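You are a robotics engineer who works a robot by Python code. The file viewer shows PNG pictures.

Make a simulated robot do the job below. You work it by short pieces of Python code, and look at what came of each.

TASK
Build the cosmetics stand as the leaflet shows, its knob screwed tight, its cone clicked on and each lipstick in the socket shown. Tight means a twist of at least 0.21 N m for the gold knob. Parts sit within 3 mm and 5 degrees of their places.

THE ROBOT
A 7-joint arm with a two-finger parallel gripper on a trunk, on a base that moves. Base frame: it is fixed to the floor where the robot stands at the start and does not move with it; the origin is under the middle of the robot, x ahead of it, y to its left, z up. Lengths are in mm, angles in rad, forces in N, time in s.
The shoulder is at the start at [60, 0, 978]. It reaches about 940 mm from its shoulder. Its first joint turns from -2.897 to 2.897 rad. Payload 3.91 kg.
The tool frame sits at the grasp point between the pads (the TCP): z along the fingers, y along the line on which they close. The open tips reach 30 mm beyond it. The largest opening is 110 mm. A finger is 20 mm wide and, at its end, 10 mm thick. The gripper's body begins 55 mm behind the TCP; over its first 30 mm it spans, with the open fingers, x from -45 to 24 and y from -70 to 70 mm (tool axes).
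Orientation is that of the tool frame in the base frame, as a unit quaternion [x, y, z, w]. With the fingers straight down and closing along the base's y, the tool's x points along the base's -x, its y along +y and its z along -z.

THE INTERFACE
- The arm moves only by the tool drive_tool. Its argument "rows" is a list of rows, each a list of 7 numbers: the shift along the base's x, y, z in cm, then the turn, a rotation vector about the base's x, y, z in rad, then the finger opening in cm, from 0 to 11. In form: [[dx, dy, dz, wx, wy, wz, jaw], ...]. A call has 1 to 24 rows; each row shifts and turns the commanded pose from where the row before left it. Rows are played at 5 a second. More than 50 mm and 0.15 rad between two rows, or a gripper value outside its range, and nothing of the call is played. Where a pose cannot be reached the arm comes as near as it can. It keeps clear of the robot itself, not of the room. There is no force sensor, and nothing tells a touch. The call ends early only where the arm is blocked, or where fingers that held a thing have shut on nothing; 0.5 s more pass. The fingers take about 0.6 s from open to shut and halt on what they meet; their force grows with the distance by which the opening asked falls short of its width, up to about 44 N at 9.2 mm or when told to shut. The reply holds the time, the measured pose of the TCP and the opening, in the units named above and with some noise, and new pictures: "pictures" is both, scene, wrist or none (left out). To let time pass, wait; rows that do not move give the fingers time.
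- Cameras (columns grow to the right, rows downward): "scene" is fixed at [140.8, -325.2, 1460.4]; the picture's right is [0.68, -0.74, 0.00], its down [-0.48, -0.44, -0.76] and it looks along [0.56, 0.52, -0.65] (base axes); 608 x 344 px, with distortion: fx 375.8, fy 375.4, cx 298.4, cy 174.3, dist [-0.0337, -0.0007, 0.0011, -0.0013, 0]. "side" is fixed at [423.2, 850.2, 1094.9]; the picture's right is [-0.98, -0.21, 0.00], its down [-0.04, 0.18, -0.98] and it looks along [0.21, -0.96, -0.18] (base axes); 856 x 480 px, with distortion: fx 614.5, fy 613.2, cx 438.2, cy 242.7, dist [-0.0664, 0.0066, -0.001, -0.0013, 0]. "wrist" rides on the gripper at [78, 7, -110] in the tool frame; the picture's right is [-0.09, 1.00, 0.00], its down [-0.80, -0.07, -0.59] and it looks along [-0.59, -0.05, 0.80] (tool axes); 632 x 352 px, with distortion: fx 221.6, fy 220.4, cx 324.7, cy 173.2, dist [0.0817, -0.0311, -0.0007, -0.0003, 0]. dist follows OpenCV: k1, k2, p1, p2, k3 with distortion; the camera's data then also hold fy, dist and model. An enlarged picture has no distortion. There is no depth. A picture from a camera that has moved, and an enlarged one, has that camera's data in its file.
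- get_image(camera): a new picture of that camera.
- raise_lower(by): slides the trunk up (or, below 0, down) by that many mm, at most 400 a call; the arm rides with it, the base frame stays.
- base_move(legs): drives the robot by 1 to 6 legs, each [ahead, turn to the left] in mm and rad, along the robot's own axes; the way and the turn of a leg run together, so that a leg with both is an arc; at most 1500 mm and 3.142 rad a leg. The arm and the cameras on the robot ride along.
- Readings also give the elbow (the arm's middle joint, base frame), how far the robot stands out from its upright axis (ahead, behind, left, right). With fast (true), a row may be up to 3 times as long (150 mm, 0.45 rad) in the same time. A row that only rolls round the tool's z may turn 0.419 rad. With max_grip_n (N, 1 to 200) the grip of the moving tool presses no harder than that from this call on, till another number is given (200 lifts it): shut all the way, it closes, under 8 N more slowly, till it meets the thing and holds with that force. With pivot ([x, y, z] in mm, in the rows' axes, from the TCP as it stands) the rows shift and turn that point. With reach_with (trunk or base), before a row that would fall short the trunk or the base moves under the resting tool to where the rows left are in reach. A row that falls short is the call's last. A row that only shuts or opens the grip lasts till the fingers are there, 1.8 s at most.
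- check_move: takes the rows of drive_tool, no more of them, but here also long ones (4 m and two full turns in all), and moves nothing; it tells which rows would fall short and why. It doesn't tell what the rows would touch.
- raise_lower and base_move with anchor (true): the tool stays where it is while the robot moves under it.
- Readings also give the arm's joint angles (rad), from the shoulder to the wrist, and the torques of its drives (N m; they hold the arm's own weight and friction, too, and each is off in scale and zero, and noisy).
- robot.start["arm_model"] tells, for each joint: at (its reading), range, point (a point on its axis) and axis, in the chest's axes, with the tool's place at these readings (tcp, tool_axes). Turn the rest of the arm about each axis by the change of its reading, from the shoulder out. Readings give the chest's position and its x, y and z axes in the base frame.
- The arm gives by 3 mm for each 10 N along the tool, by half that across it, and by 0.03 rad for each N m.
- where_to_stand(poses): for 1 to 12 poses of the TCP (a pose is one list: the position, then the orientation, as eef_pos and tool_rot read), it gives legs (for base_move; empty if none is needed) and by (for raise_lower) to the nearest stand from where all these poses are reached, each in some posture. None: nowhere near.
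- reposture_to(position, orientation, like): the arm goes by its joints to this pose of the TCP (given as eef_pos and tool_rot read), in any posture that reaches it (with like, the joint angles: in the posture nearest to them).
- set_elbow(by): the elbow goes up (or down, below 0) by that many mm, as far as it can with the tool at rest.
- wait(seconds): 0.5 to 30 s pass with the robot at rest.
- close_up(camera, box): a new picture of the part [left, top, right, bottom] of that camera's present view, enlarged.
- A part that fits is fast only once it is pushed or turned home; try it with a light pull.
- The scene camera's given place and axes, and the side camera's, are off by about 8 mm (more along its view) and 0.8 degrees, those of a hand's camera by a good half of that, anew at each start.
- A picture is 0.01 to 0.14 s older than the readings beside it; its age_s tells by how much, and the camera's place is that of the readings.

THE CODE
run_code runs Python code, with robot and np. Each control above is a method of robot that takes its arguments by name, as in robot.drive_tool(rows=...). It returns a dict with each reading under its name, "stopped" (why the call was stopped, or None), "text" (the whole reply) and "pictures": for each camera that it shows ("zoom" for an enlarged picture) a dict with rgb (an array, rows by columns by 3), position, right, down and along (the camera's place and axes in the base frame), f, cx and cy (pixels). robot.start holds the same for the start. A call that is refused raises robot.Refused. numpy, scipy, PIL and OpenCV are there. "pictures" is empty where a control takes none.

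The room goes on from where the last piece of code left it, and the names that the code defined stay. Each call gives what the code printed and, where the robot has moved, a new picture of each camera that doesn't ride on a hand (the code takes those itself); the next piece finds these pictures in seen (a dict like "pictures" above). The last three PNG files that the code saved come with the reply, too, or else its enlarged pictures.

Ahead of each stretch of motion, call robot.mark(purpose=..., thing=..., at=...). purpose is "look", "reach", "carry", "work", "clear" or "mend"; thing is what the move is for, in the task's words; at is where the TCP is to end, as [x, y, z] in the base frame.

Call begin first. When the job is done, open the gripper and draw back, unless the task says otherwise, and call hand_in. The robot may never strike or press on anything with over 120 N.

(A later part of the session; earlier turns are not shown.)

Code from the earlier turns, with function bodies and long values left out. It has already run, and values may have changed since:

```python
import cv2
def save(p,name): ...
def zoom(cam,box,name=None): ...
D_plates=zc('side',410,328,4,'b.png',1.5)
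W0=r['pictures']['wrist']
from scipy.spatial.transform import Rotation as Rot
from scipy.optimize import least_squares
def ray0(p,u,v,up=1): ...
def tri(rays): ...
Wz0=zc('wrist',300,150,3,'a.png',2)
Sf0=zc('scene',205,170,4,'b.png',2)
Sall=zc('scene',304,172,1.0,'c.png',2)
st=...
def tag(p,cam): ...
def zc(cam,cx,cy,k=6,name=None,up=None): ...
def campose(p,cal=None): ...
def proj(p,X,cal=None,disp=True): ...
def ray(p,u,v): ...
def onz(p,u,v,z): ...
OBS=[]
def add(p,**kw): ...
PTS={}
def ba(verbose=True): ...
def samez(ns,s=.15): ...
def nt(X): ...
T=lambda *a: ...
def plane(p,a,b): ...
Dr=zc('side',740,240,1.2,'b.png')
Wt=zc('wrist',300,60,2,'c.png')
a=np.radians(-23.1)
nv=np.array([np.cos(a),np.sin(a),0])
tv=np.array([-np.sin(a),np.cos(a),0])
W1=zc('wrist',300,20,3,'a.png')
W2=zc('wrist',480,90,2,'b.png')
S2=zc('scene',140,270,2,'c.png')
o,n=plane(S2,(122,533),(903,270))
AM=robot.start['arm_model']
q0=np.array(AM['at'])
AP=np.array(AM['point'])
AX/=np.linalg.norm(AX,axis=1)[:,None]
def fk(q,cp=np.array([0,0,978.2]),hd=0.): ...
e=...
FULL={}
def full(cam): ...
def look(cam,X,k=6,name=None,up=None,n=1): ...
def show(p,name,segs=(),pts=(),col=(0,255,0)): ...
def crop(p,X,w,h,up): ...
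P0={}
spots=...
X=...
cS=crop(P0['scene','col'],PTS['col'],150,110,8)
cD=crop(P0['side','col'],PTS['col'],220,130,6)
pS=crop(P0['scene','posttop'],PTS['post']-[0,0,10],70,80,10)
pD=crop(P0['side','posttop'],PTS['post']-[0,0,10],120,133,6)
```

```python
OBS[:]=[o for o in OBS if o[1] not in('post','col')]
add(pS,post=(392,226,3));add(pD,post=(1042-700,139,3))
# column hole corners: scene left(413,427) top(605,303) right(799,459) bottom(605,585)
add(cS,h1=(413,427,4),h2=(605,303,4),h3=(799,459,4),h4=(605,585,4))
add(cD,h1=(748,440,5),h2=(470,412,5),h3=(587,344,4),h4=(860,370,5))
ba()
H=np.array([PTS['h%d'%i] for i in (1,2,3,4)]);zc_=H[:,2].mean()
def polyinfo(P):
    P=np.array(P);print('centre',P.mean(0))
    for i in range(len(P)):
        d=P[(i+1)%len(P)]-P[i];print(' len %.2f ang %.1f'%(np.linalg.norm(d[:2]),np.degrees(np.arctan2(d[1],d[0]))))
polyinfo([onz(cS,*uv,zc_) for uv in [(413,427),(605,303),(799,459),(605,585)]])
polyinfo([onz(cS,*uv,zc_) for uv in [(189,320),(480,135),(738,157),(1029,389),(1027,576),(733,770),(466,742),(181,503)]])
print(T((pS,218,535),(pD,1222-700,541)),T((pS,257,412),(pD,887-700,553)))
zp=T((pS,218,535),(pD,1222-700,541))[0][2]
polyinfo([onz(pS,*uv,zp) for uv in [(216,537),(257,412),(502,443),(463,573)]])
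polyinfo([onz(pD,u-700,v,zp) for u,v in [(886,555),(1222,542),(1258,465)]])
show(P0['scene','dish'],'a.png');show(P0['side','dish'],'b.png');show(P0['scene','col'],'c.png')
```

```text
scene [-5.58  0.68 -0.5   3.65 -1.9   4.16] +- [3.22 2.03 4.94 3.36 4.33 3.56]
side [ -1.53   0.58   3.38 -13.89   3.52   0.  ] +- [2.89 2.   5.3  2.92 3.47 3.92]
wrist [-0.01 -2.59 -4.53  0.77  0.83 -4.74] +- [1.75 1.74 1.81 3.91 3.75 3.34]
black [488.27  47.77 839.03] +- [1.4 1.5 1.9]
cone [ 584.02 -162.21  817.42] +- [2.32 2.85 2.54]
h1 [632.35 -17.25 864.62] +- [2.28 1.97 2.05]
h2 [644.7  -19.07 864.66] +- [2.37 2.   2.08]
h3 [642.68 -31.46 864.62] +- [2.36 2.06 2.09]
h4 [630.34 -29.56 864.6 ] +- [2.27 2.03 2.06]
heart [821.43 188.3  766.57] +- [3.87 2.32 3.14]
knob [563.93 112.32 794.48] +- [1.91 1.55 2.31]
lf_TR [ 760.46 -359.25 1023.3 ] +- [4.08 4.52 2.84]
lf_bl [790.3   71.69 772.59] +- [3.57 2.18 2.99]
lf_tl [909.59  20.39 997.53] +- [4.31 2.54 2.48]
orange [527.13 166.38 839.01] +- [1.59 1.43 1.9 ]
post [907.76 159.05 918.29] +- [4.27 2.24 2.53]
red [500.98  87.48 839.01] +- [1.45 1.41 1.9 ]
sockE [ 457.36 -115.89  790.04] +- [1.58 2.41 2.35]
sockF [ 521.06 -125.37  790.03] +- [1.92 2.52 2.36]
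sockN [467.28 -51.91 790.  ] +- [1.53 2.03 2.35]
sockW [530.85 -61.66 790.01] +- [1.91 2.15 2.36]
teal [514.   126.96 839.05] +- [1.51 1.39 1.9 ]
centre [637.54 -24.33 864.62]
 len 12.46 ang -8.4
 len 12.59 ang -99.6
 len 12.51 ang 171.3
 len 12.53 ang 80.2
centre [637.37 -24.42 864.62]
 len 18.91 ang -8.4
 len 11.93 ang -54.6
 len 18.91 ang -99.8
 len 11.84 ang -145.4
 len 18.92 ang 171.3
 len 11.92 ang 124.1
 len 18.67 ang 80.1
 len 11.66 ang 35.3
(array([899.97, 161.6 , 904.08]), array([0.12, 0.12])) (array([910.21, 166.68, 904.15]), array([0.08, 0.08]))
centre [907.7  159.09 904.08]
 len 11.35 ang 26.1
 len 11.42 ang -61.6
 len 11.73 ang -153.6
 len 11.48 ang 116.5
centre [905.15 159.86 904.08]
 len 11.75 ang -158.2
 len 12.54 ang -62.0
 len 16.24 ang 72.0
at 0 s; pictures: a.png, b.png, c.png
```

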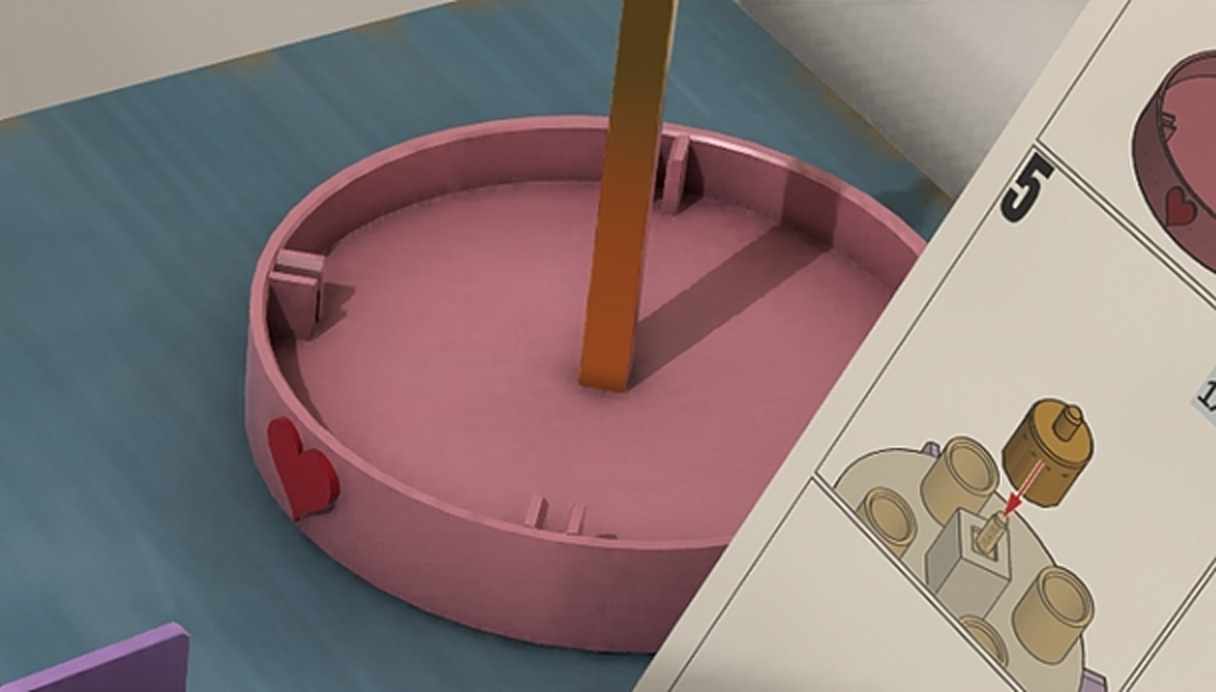

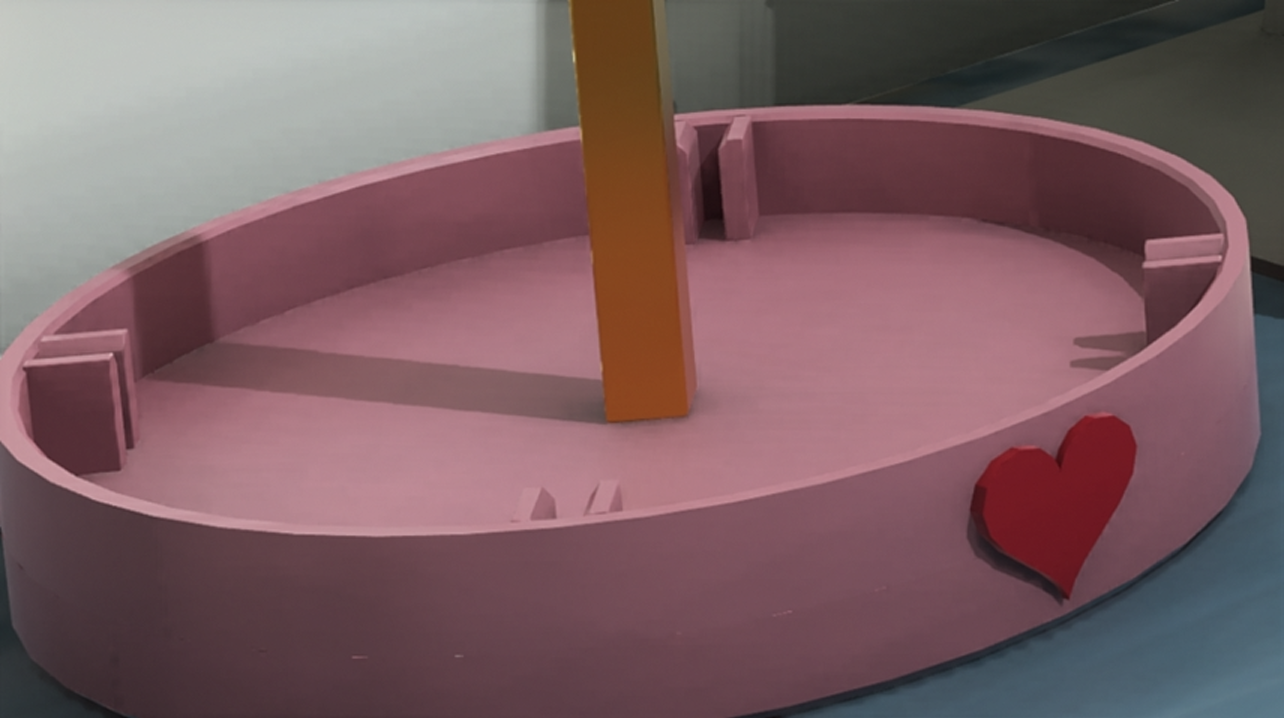

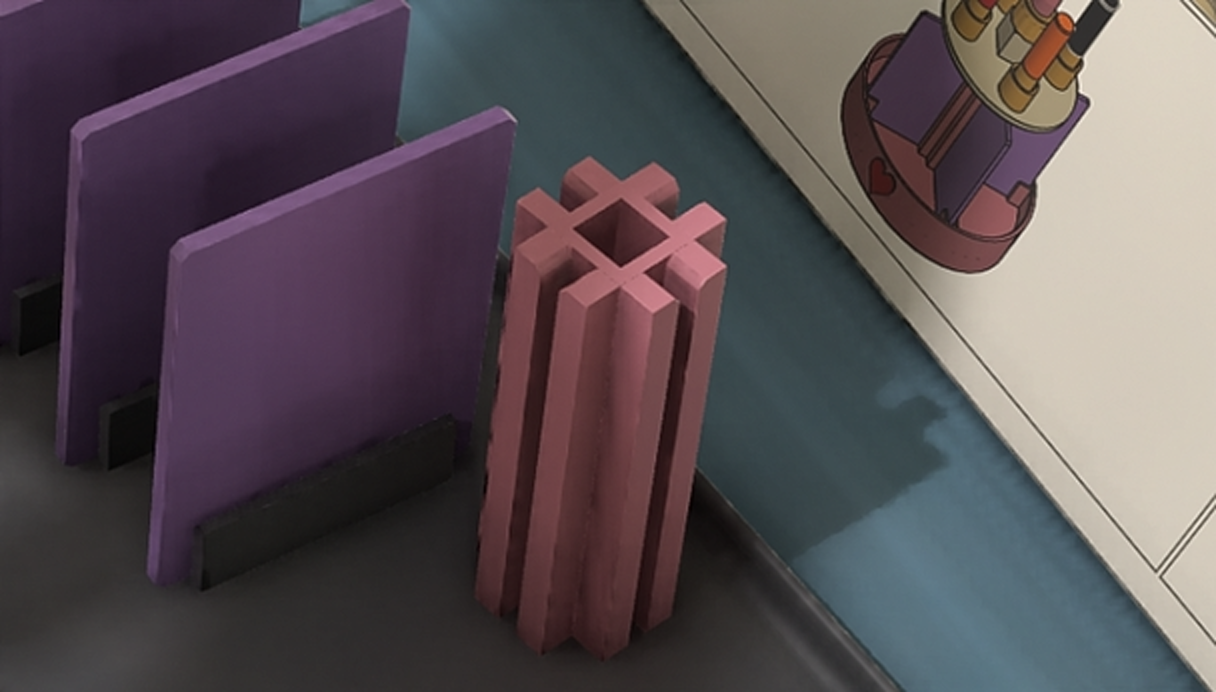

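```python
from scipy.ndimage import map_coordinates,gaussian_filter
def Rz(a): a=np.radians(a);return np.array([[np.cos(a),-np.sin(a),0],[np.sin(a),np.cos(a),0],[0,0,1]])
def seg(a,b,n=12,m=.1): return np.array(a,float)+np.linspace(m,1-m,n)[:,None]*(np.array(b,float)-np.array(a,float))
def arc(c,r,a0=0,a1=360,n=40):
    a=np.radians(np.linspace(a0,a1,n));return np.array(c,float)+np.stack([r*np.cos(a),r*np.sin(a),0*a],1)
def findedge(p,X,R,thr=3):
    uv=proj(p,X,disp=False);t=np.gradient(uv,axis=0);t/=np.linalg.norm(t,axis=1)[:,None];n=np.stack([-t[:,1],t[:,0]],1)
    if 'g' not in p or p['g'].shape!=p['rgb'].shape: p['g']=gaussian_filter(p['rgb'].astype(float),(.6,.6,0))
    s=np.arange(-R-.5,R+.51,.25)
    prof=0
    for k in(-1.5,0,1.5):
        Q=uv[:,None]+n[:,None]*s[None,:,None]+k*t[:,None]
        prof=prof+np.stack([map_coordinates(p['g'][...,c],[Q[...,1],Q[...,0]],order=1,mode='nearest') for c in range(3)],-1)/3
    g=np.linalg.norm(prof[:,4:]-prof[:,:-4],axis=-1);s=s[2:-2];g=gaussian_filter(g,(0,1))
    i=(g*np.exp(-(s/R)**2*.5)).argmax(1);off=np.zeros(len(i));ok=np.zeros(len(i),bool);H,W=p['rgb'].shape[:2]
    for j,k in enumerate(i):
        while 0<k<len(s)-1 and g[j,k]<max(g[j,k-1],g[j,k+1]): k+=1 if g[j,k+1]>g[j,k-1] else -1
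        if 0<k<len(s)-1 and g[j,k]>thr and 2<uv[j,0]<W-3 and 2<uv[j,1]<H-3:
            a,b,c=g[j,k-1:k+2];off[j]=s[k]+.25*.5*(a-c)/(a-2*b+c-1e-9);ok[j]=True
    return uv+n*off[:,None],n,ok
def efit(model,x0,free=None,Rs=(5,3,2),prior=None,quiet=False):
    x=dict(x0);free=free or list(x)
    for R in Rs:
        M=model(x);E=[findedge(p,X,R) for p,X in M]
        def res(v):
            y=dict(x);y.update(zip(free,v))
            r=[(((proj(p,X,disp=False)-e)*n).sum(1))[ok] for (p,X),(e,n,ok) in zip(model(y),E)]
            return np.concatenate(r+[[(y[k]-x0[k])*(prior or {}).get(k,.02) for k in free]])
        s=least_squares(res,[x[k] for k in free],loss='cauchy',f_scale=.5);x.update(zip(free,s.x))
    sd=np.sqrt(np.diag(np.linalg.pinv(s.jac.T@s.jac)))
    if not quiet: print(' '.join('%s=%.2f(%.2f)'%(k,x[k],e) for k,e in zip(free,sd)),'| n',len(s.fun),'med',round(float(np.median(np.abs(s.fun))),2))
    return x
def over(model,x,p,name,q=None):
    return show(q or p,name,[X for pp,X in model(x) if pp is p])
Sd,Dd,Sp,Dp=P0['scene','dish'],P0['side','dish'],P0['scene','posttop'],P0['side','posttop']
print(T((Sd,579,384),(Dd,689,415)),T((Sd,546,497),(Dd,1143,263)),T((Sd,586,505),(Dd,1146,239)),T((Sd,327,256),(Dd,531,487)),T((Sd,316,282),(Dd,620,481)))
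def mk_dish(Sd,Dd,Sp,Dp,DL=None):
  def m(x):
    W=lambda P:np.asarray(P,float)@Rz(x['yaw']).T+[x['x'],x['y'],0]
    h=x['h'];zf=x['zf'];zr=x['zr'];M=[]
    # local +x is the far slot (26 deg), +y the left slot
    M+=[(Sd,W(arc([0,0,zr],x['Ro'],10,80))),(Sd,W(arc([0,0,zr],x['Ro'],-50,-5))),(Sd,W(arc([0,0,zr],x['Ro'],110,200))),(Sd,W(arc([0,0,zr],x['Ri'],12,80))),(Sd,W(arc([0,0,zr],x['Ri'],-50,-8)))]
    M+=[(Dd,W(arc([0,0,zr],x['Ro'],-75,0))),(Dd,W(arc([0,0,zr],x['Ro'],-170,-95))),(Dd,W(arc([0,0,zr],x['Ro'],30,170))),(Dd,W(arc([0,0,zr],x['Ri'],-75,-10))),(Dd,W(arc([0,0,zr],x['Ri'],-170,-100)))]
    for p,z0,z1 in((Sd,zf,860),(Sp,830,902)): M+=[(p,W(seg([-h,h,z0],[-h,h,z1],20))),(p,W(seg([h,-h,z0],[h,-h,z1],20)))]
    for p,z0,z1 in((Dd,zf,825),(Dp,840,902)): M+=[(p,W(seg([h,h,z0],[h,h,z1],20))),(p,W(seg([-h,-h,z0],[-h,-h,z1],20)))]
    M+=[(Sd,W(seg([-h,h,zf],[-h,-h,zf],6))),(Dd,W(seg([-h,h,zf],[h,h,zf],6)))]
    r=x['rr'];w=x['wo'];zt=x['zt'];Ri=x['Ri']
    M+=[(Dd,W(seg([r,w,zt],[Ri,w,zt]))),(Dd,W(seg([r,-w,zt],[Ri-3,-w,zt]))),(Dd,W(seg([-r,w,zt],[-Ri,w,zt]))),(Dd,W(seg([-r,-w,zt],[-Ri,-w,zt]))),
        (Dd,W(seg([r,w,zf],[r,w,zt]))),(Dd,W(seg([-r,w,zf+8],[-r,w,zt]))),(Dd,W(seg([-w,-Ri,zf+3],[-w,-Ri,zt]))),(Dd,W(seg([-x['wi'],-r,zf+4],[-x['wi'],-r,zt-3]))),
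        (Sd,W(seg([w,r,zt],[w,Ri,zt]))),(Sd,W(seg([-w,r,zt],[-w,Ri,zt]))),(Sd,W(seg([Ri,-w,zf+3],[Ri,-w,zt])))]
    return M
  return m
mdish=mk_dish(Sd,Dd,Sp,Dp)
for z in (785,790,795): print(z,np.linalg.norm(onz(Sd,560,542,z)[:2]-[907.7,159.1]),np.linalg.norm(onz(Sd,560,116,z)[:2]-[907.7,159.1]))
```

```text
(array([899.5 , 161.5 , 777.14]), array([0.32, 0.32])) (array([839.85, 129.22, 794.32]), array([0.11, 0.11])) (array([843.92, 120.47, 794.54]), array([0.16, 0.16])) (array([879.82, 227.43, 794.79]), array([0.48, 0.48])) (array([869.25, 222.55, 794.67]), array([0.59, 0.59]))
785 78.12512235273272 103.18012260695127
790 84.25827739705255 95.82254238305043
795 90.39420284711855 88.48569519915435
at 0 s; pictures: none, as the robot has not moved
```

```python
DISH=efit(mdish,dict(x=907.7,y=159.1,yaw=27,h=5.8,zf=777.1,zr=794.6,Ro=89.6,Ri=86.5,rr=73.8,wo=6.1,zt=794.5),Rs=(3,2,1.5))
over(mdish,DISH,Dd,'a.png');show(P0['scene','plates'],'b.png');show(P0['side','plates'],'c.png')
```

```text
Traceback (most recent call last):
  File "code16", line 1, in <module>
    DISH=efit(mdish,dict(x=907.7,y=159.1,yaw=27,h=5.8,zf=777.1,zr=794.6,Ro=89.6,Ri=86.5,rr=73.8,wo=6.1,zt=794.5),Rs=(3,2,1.5))
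  File "code15", line 24, in efit
    M=model(x);E=[findedge(p,X,R) for p,X in M]
  File "code15", line 49, in m
    (Dd,W(seg([r,w,zf],[r,w,zt]))),(Dd,W(seg([-r,w,zf+8],[-r,w,zt]))),(Dd,W(seg([-w,-Ri,zf+3],[-w,-Ri,zt]))),(Dd,W(seg([-x['wi'],-r,zf+4],[-x['wi'],-r,zt-3]))),
                                                                                                                         ~^^^^^^
KeyError: 'wi'
at 0 s; pictures: none, as the robot has not moved
```

```python
DISH=efit(mdish,dict(x=907.7,y=159.1,yaw=27,h=5.8,zf=777.1,zr=794.6,Ro=89.6,Ri=86.5,rr=73.8,wo=6.1,zt=794.5,wi=3),Rs=(3,2,1.5))
over(mdish,DISH,Dd,'a.png');show(P0['scene','plates'],'b.png');show(P0['side','plates'],'c.png')
```

```text
x=907.34(0.05) y=159.11(0.07) yaw=26.76(0.07) h=5.85(0.04) zf=776.76(0.14) zr=794.62(0.05) Ro=89.43(0.07) Ri=86.42(0.11) rr=73.69(0.06) wo=6.37(0.10) zt=794.42(0.05) wi=2.99(0.12) | n 571 med 0.25
at 0 s; pictures: a.png, b.png, c.png
```

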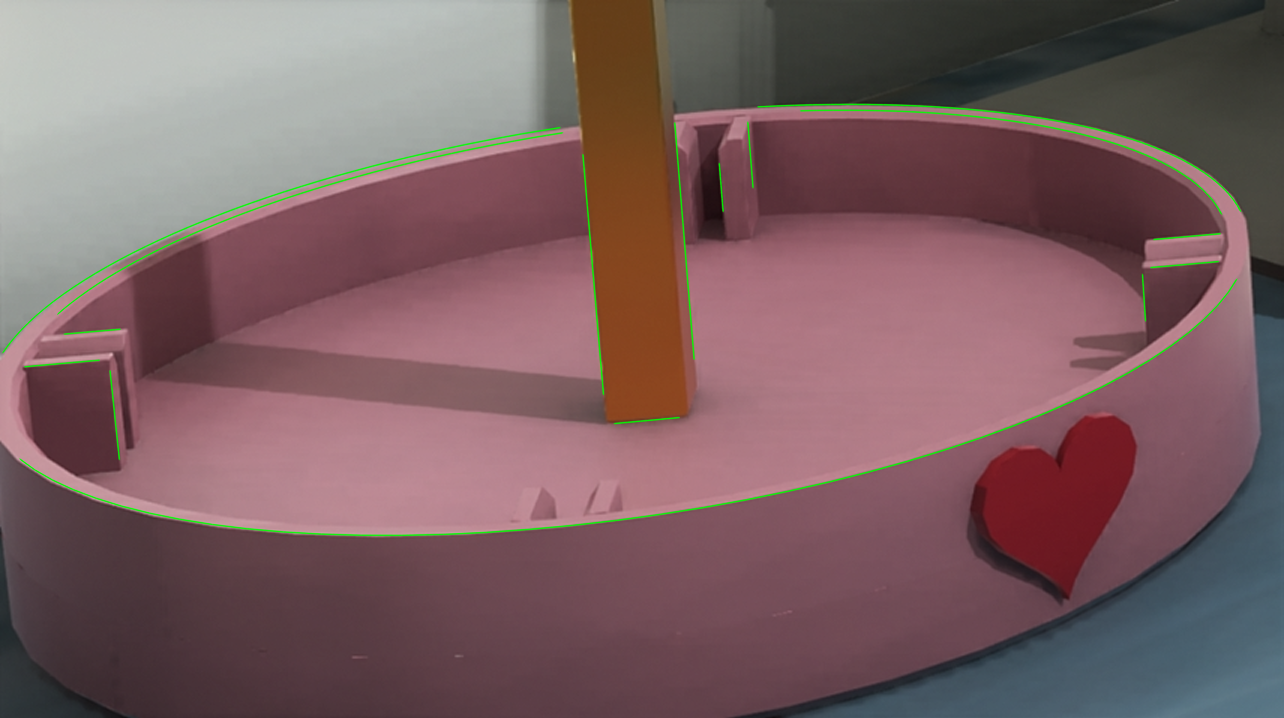

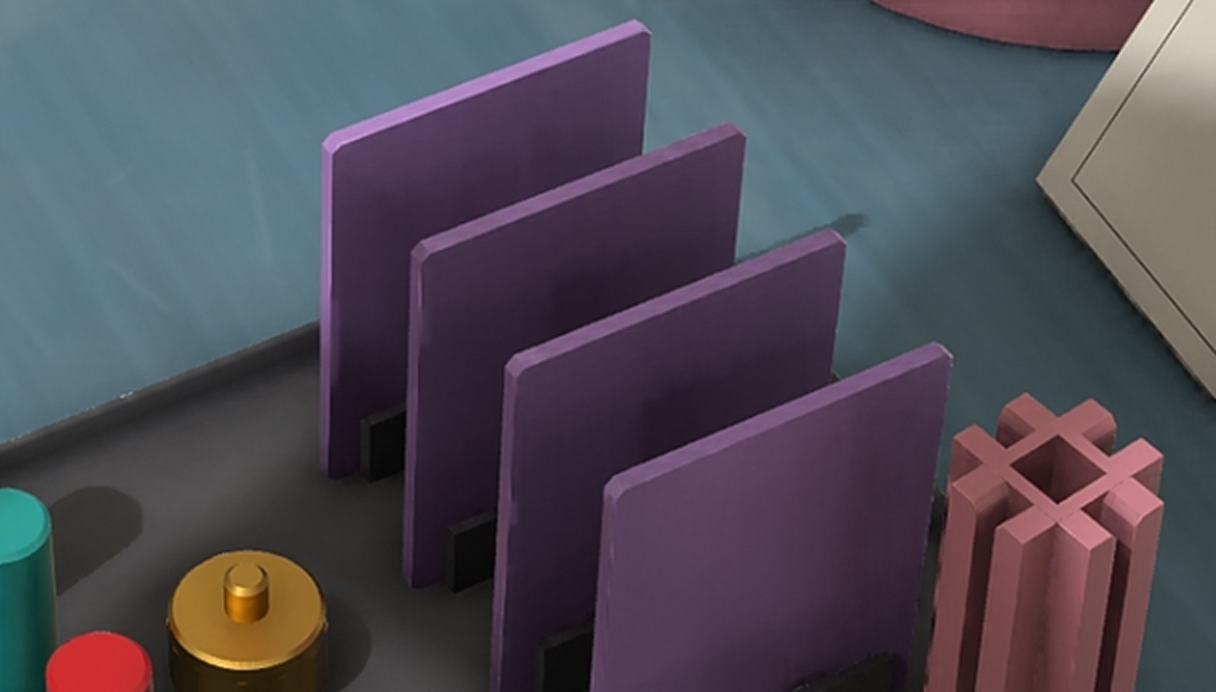

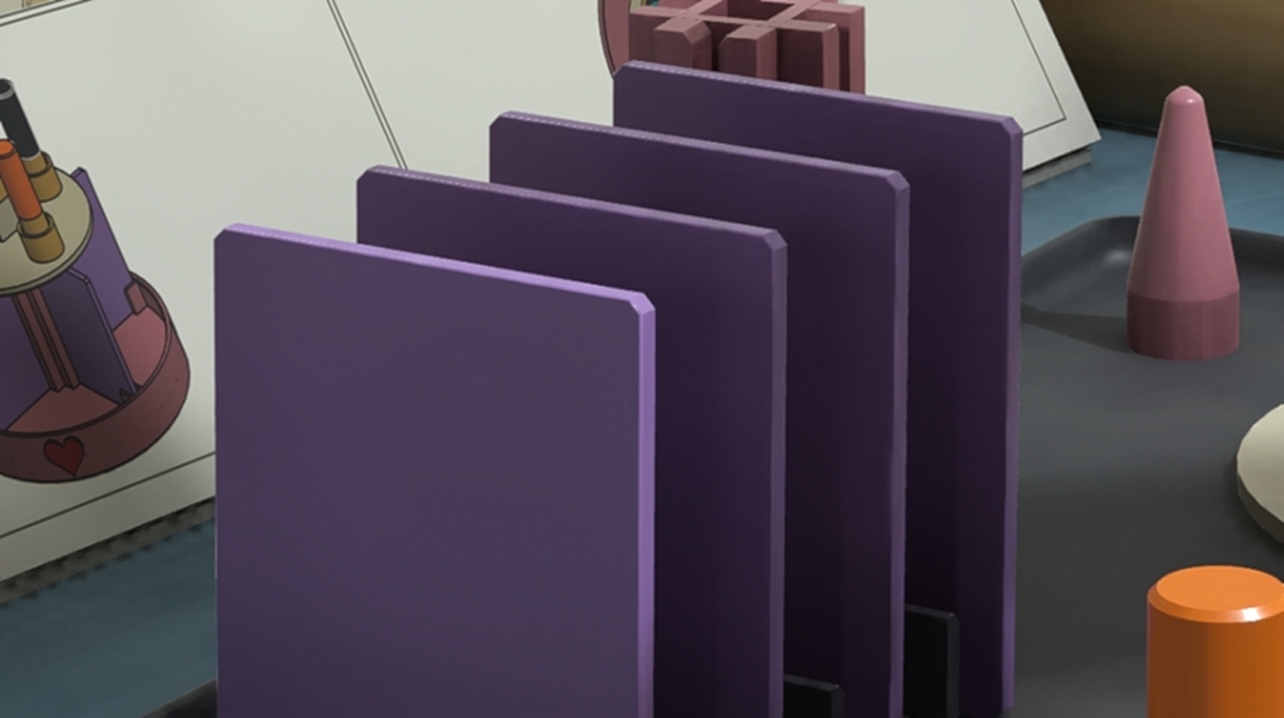

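```python
Spl,Dpl=P0['scene','plates'],P0['side','plates']
pk=[((334,135),(637,296),(641,24),(232,226)),((425,243),(768,231),(734,127),(374,168)),((521,357),(892,172),(835,233),(504,114)),((621,479),(1006,119),(940,346),(628,62))]
PL=[]
def plate_edges(x,ps,z0=4,z1=55):
    R=Rz(x['yaw'])@Rot.from_rotvec(np.radians([x['lean'],x.get('pitch',0),0])).as_matrix()
    W=lambda P:np.asarray(P,float)@R.T+[x['x'],x['y'],x['z']]
    l=x['L']/2;t=x['th']/2;M=[]
    for p in ps:
        c=R.T@(campose(p)[0]-[x['x'],x['y'],x['z']]);sy=np.sign(c[1])
        M+=[(p,W(seg([-l,-sy*t,0],[l,-sy*t,0],20))),(p,W(seg([-l,sy*t,0],[l,sy*t,0],20)))]
        for e in(-l,l):
            s=-sy if c[0]*np.sign(e)>l else sy
            M+=[(p,W(seg([e,s*t,-z0],[e,s*t,-(z1 if e<0 else 14)],12)))]
    return M
for a,b,c,d in pk:
    A,e1=T((Spl,*a),(Dpl,*b));B,e2=T((Spl,*c),(Dpl,*d));m=(A+B)/2
    x=dict(x=m[0],y=m[1],z=m[2],yaw=np.degrees(np.arctan2(*(B-A)[[1,0]])),lean=0,L=np.linalg.norm(B-A)+4,th=5)
    PL.append(efit(lambda x:plate_edges(x,[Spl,Dpl]),x,Rs=(3,2,1.5)))
show(Spl,'a.png',[X for x in PL for p,X in plate_edges(x,[Spl])])
Sc=P0['scene','col']
def zof(p,u,v,xy):
    o,d=ray(p,u,v);s=(np.array(xy[:2])-o[:2])@d[:2]/(d[:2]@d[:2]);X=o+s*d;return X[2],np.cross(d[:2],X[:2]-xy[:2])/np.linalg.norm(d[:2])
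print('col bottom',zof(Sc,606,661,onz(cS,733,770,864.62)),zof(Sc,541,656,onz(cS,466,742,864.62)))
x=PL[0];print('plate bottom',zof(D_plates,622,671,np.array([x['x'],x['y'],0])+Rz(x['yaw'])@[-x['L']/2+2,2.5,0]))
# forearm / wrist size
Sw=zc('scene',130,50,2.2,'b.png')
P=fk(q0)[2];print(P)
show(Sw,'b.png',[[P[4],P[5],P[6]],[P[5],P[5]+[0,0,50]],[P[5]+[-100,-20,28],P[5]+[-100,-20,78]]],[P[5],P[5]+[0,0,50],P[5]+[0,0,70]])
```

```text
x=648.28(0.06) y=123.83(0.07) z=863.87(0.05) yaw=-18.16(0.14) lean=1.58(0.29) L=74.16(0.17) th=4.08(0.16) | n 135 med 0.1
x=637.17(0.07) y=89.86(0.07) z=863.91(0.05) yaw=-18.08(0.15) lean=1.88(0.32) L=74.19(0.17) th=4.00(0.17) | n 135 med 0.12
x=626.09(0.06) y=55.88(0.07) z=863.94(0.05) yaw=-18.05(0.14) lean=1.97(0.31) L=74.26(0.16) th=4.00(0.16) | n 133 med 0.11
x=614.99(0.07) y=21.92(0.07) z=863.95(0.05) yaw=-18.09(0.18) lean=1.97(0.33) L=74.26(0.18) th=3.97(0.14) | n 133 med 0.1
col bottom (np.float64(766.4710069340608), np.float64(-0.4413478080713533)) (np.float64(765.6999846733022), np.float64(0.11679865234311797))
plate bottom (np.float64(765.0085268400451), np.float64(0.3184543438873276))
[[  60.    -0.1  818.3]
 [  60.    -0.1  978.3]
 [  39.1    2.3 1090.3]
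 [  26.6   16.4 1358.3]
 [ 141.8   42.2 1364.3]
 [ 366.4   87.7 1300. ]
 [ 366.4   87.7 1230. ]]
at 0 s; pictures: a.png, b.png
```

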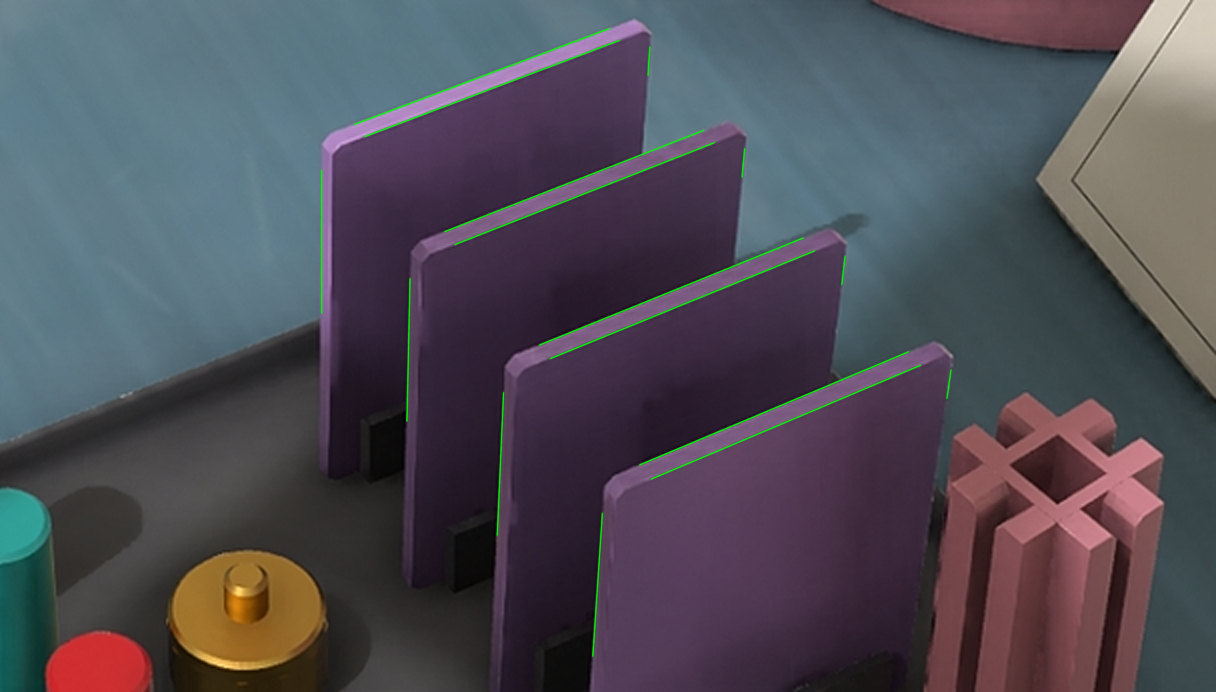

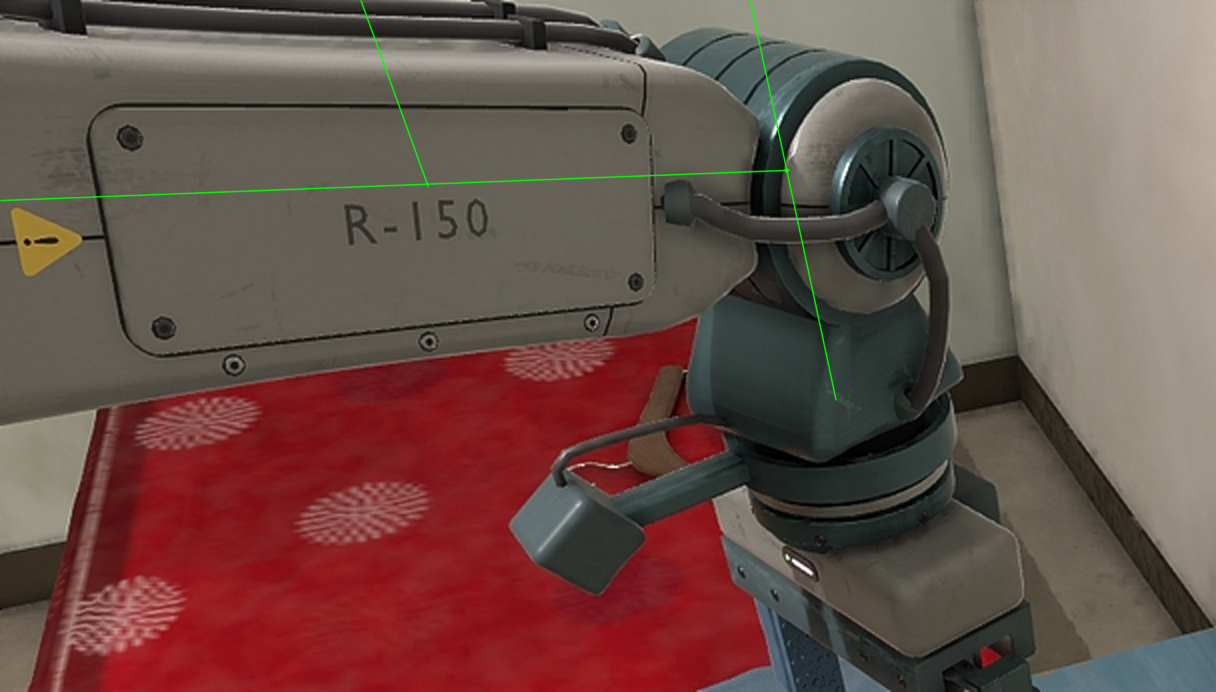

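```python
LAST={}
def upd(r,quiet=False):
    st.update(pos=np.array(r['eef_pos'],float),rot=Rot.from_quat(r['tool_rot']),w=r['gripper_width'],id=st['id']+1);LAST.clear();LAST.update(r)
    if not quiet:
        e=(st['rot']*R0.inv()).as_euler('zyx',degrees=True)
        print('t',r['time'],'pos',st['pos'],'yaw,ty,tx',e,'w',st['w'],'stop',r['stopped']);print('  q',r['joint angles'],'tau',r['joint torques'],'elbow',r['elbow'],'chest',r['chest position'])
    return r
R0=Rot.from_quat([0,1,0,0])
def basepose():
    c=np.array(LAST['chest position']);ax=np.array(LAST['chest axes'])[0];return c,np.arctan2(ax[1],ax[0])
end=100*nv+355*tv+Rz(-23.1)@[366,88,1095]
robot.mark(purpose='reach',thing='column and stand base',at=[float(v) for v in end])
r=upd(robot.base_move(legs=[[0,1.24],[320,0],[49,-1.643]]))
print(r['text']);c,h=basepose();print(nt(c),np.degrees(h)+23.1)
print({k:v for k,v in r['pictures']['scene'].items() if k!='rgb'})
```

```text
t 9.3 pos [ 522.6  261.3 1095.1] yaw,ty,tx [-23.07  -0.09  -0.14] w 110.2 stop None
  q [0.115, -0.185, 0.339, 2.021, 0.063, 1.297, 0.201] tau [-0.16, -5.76, -0.46, -8.39, 0.01, -0.01, -0.03] elbow [183.5, 329.5, 1360.4] chest [149.9, 324.2, 979.4]
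time: 9.3
eef_pos: [522.6, 261.3, 1095.1]
tool_rot: [0.2, 0.98, -0.001, 0.001]
gripper_width: 110.2
joint angles: [0.115, -0.185, 0.339, 2.021, 0.063, 1.297, 0.201]
joint torques: [-0.16, -5.76, -0.46, -8.39, 0.01, -0.01, -0.03]
elbow: [183.5, 329.5, 1360.4]
trunk travel left (down, up): [-423.0, 187.0]
robot x, y, heading: [152.6, 325.0, -0.401]
stands out: [412.0, 250.0, 258.0, 258.0]
chest position: [149.9, 324.2, 979.4]
chest axes: [[0.9192, -0.3938, 0.0001], [0.3938, 0.9192, -0.0001], [-0.0001, 0.0001, 1.0]]
[ 10.69 357.02 979.4 ] -0.09106723583314391
{'position': array([ 140.8, -325.2, 1460.4]), 'right': array([ 0.68, -0.74,  0.  ]), 'down': array([-0.48, -0.44, -0.76]), 'along': array([ 0.56,  0.52, -0.65]), 'f': 375.8, 'cx': 298.4, 'cy': 174.3, 'fy': 375.4, 'dist': array([-0.03, -0.  ,  0.  , -0.  ,  0.  ]), 'model': 'radial', 'age_s': 0.035}
at 9 s; pictures: scene, side
```

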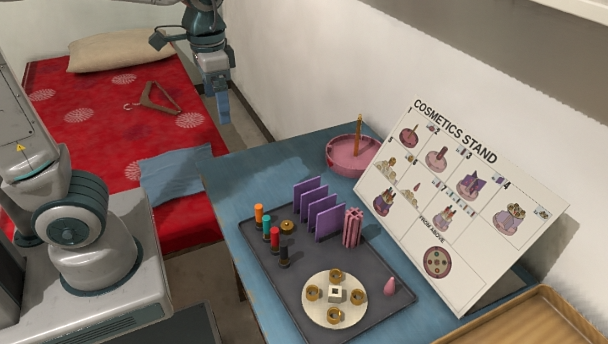

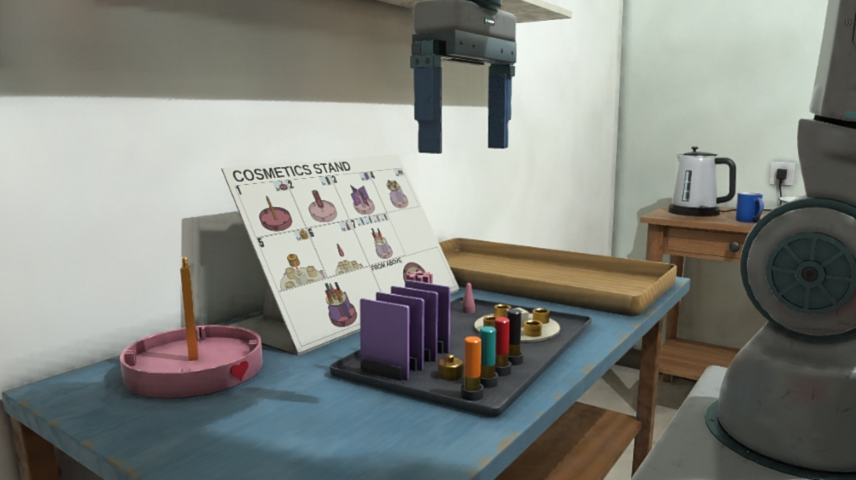

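```python
for i in range(2):
    p=full('wrist');print(p['position'],st['rot'].inv().apply(p['position']-st['pos']),[list(np.round(st['rot'].inv().apply(p[k]),4)) for k in('right','down','along')])
tw=lambda X:st['pos']+st['rot'].apply(X)
Sf1=look('scene',tw([0,0,-25]),4,'a.png');Df1=look('side',tw([0,0,-25]),3,'b.png');Wz1=look('wrist',[530,70,810],3,'c.png')
```

```text
[ 452.2  299.9 1205. ] [  79.64    7.76 -110.1 ] [[np.float64(-0.0907), np.float64(0.9959), np.float64(-0.0003)], [np.float64(-0.8024), np.float64(-0.0733), np.float64(-0.5922)], [np.float64(-0.5898), np.float64(-0.0535), np.float64(0.8058)]]
[ 452.2  299.9 1205. ] [  79.64    7.76 -110.1 ] [[np.float64(-0.0907), np.float64(0.9959), np.float64(-0.0003)], [np.float64(-0.8024), np.float64(-0.0733), np.float64(-0.5922)], [np.float64(-0.5898), np.float64(-0.0535), np.float64(0.8058)]]
at 9 s; pictures: a.png, b.png, c.png
```

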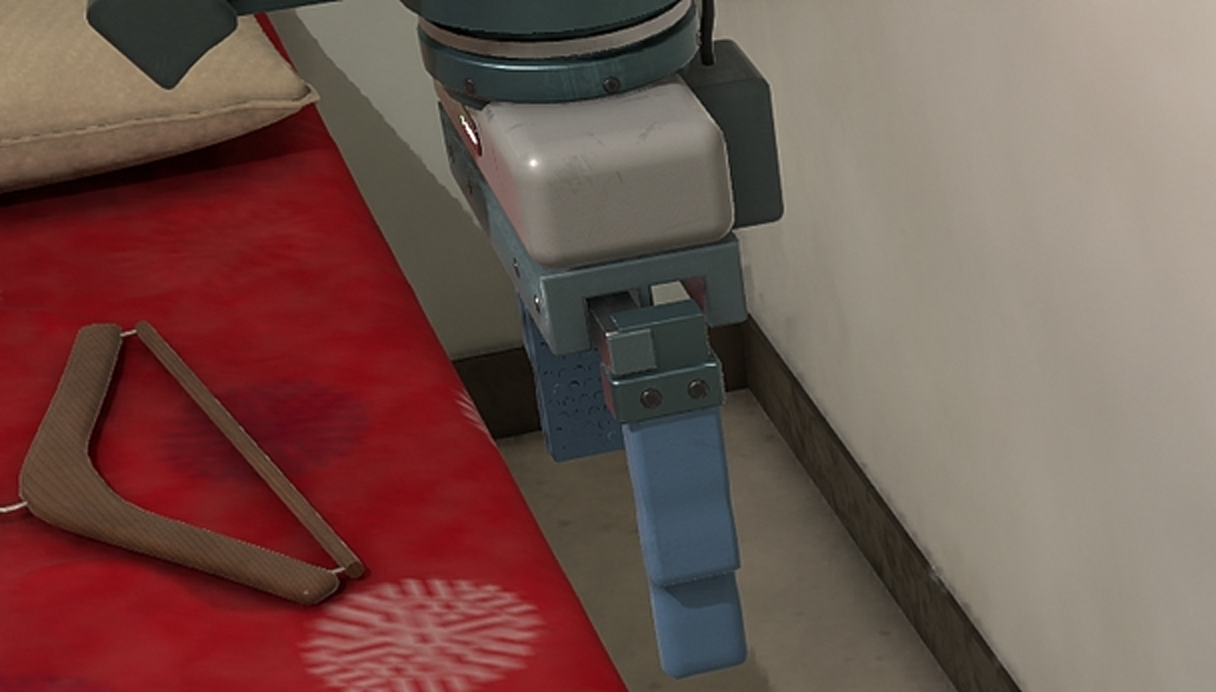

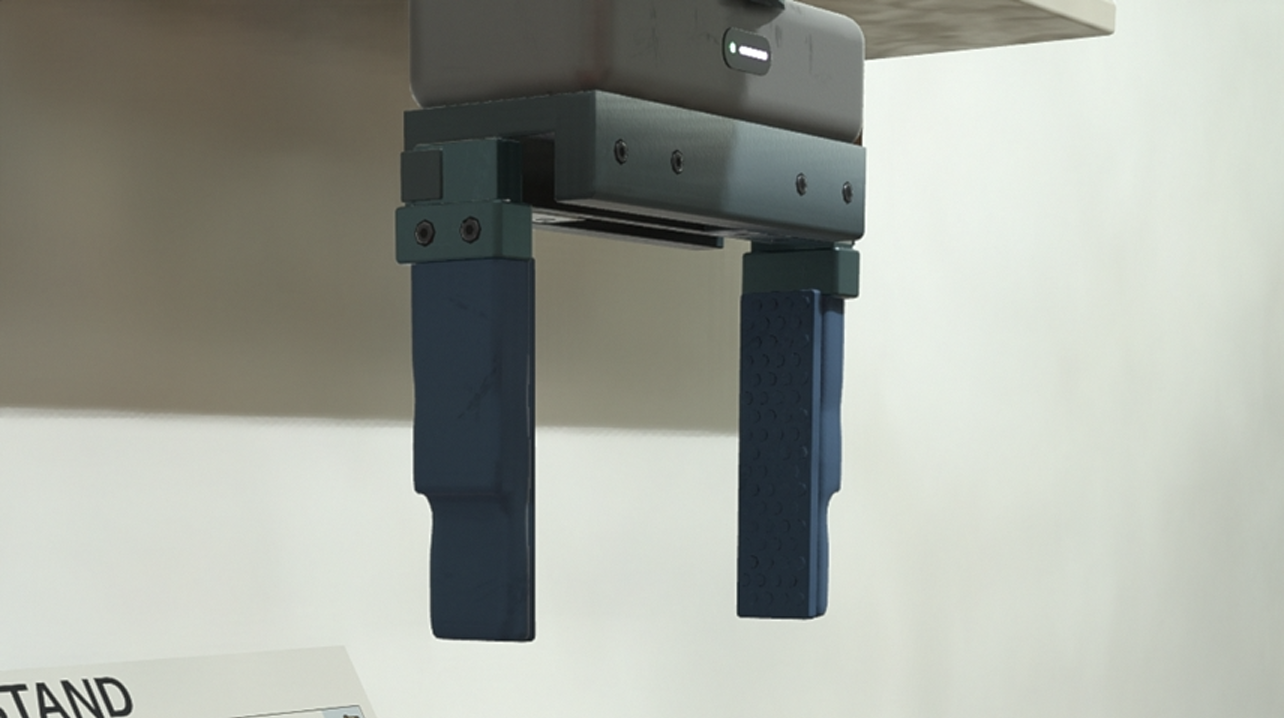

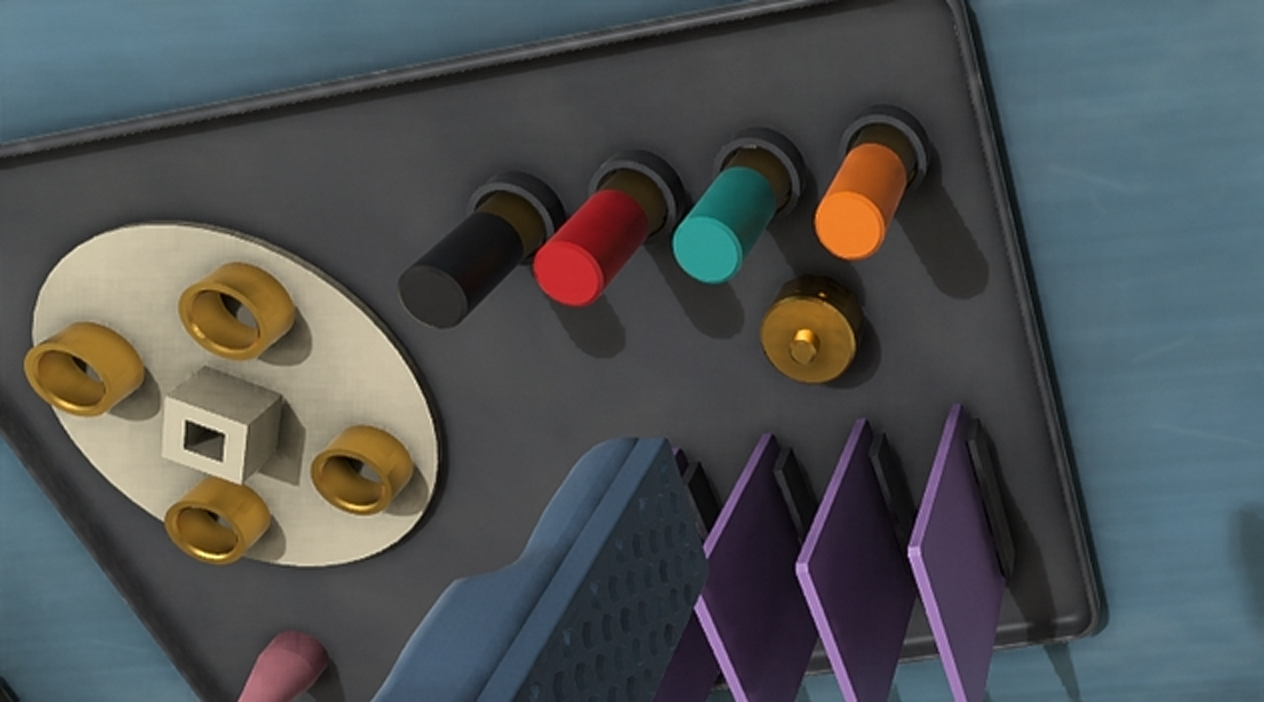

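```python
print([list(map(float,p[k])) for k in('right','down','along')])
Wg=zc('wrist',322,215,1.6,'a.png')
add(Wz1,orange=(849,226),teal=(706,250),red=(568,273),black=(432,296),knob=(803,350),sockN=(227,320),sockE=(68,376),sockW=(354,480),sockF=(208,530))
POSE={0:(W0,robot.start),st['id']:(p,dict(LAST))}
r=upd(robot.base_move(legs=[[88,0]]));c,h=basepose();print(nt(c),np.degrees(h)+23.1)
p=full('wrist');POSE[st['id']]=(p,dict(LAST));print(p['position'],st['rot'].inv().apply(p['position']-st['pos']),[list(map(float,p[k])) for k in('right','down','along')])
Sf2=look('scene',tw([0,0,-25]),4,'b.png');Df2=look('side',tw([0,0,-25]),3,'c.png');Wz2=look('wrist',[530,70,810],3)
```

```text
[[0.4737, 0.8807, -0.001], [0.7086, -0.3805, 0.5942], [0.5229, -0.2822, -0.8043]]
t 10.6 pos [ 603.2  228.  1095.2] yaw,ty,tx [-23.07   0.11   0.02] w 110.2 stop None
  q [0.115, -0.185, 0.339, 2.021, 0.063, 1.297, 0.201] tau [0.26, -5.22, -0.36, -8.73, 0.02, 0.02, -0.05] elbow [262.9, 295.8, 1362.0] chest [232.4, 290.6, 978.2]
[ 99.75 358.48 978.2 ] 0.08347219775109949
[ 534.   265.2 1205.6] [  78.46    7.07 -110.25] [[0.4694, 0.8829, -0.0012], [0.7105, -0.377, 0.5942], [0.5241, -0.2798, -0.8044]]
at 11 s; pictures: scene, side, a.png, b.png, c.png
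```

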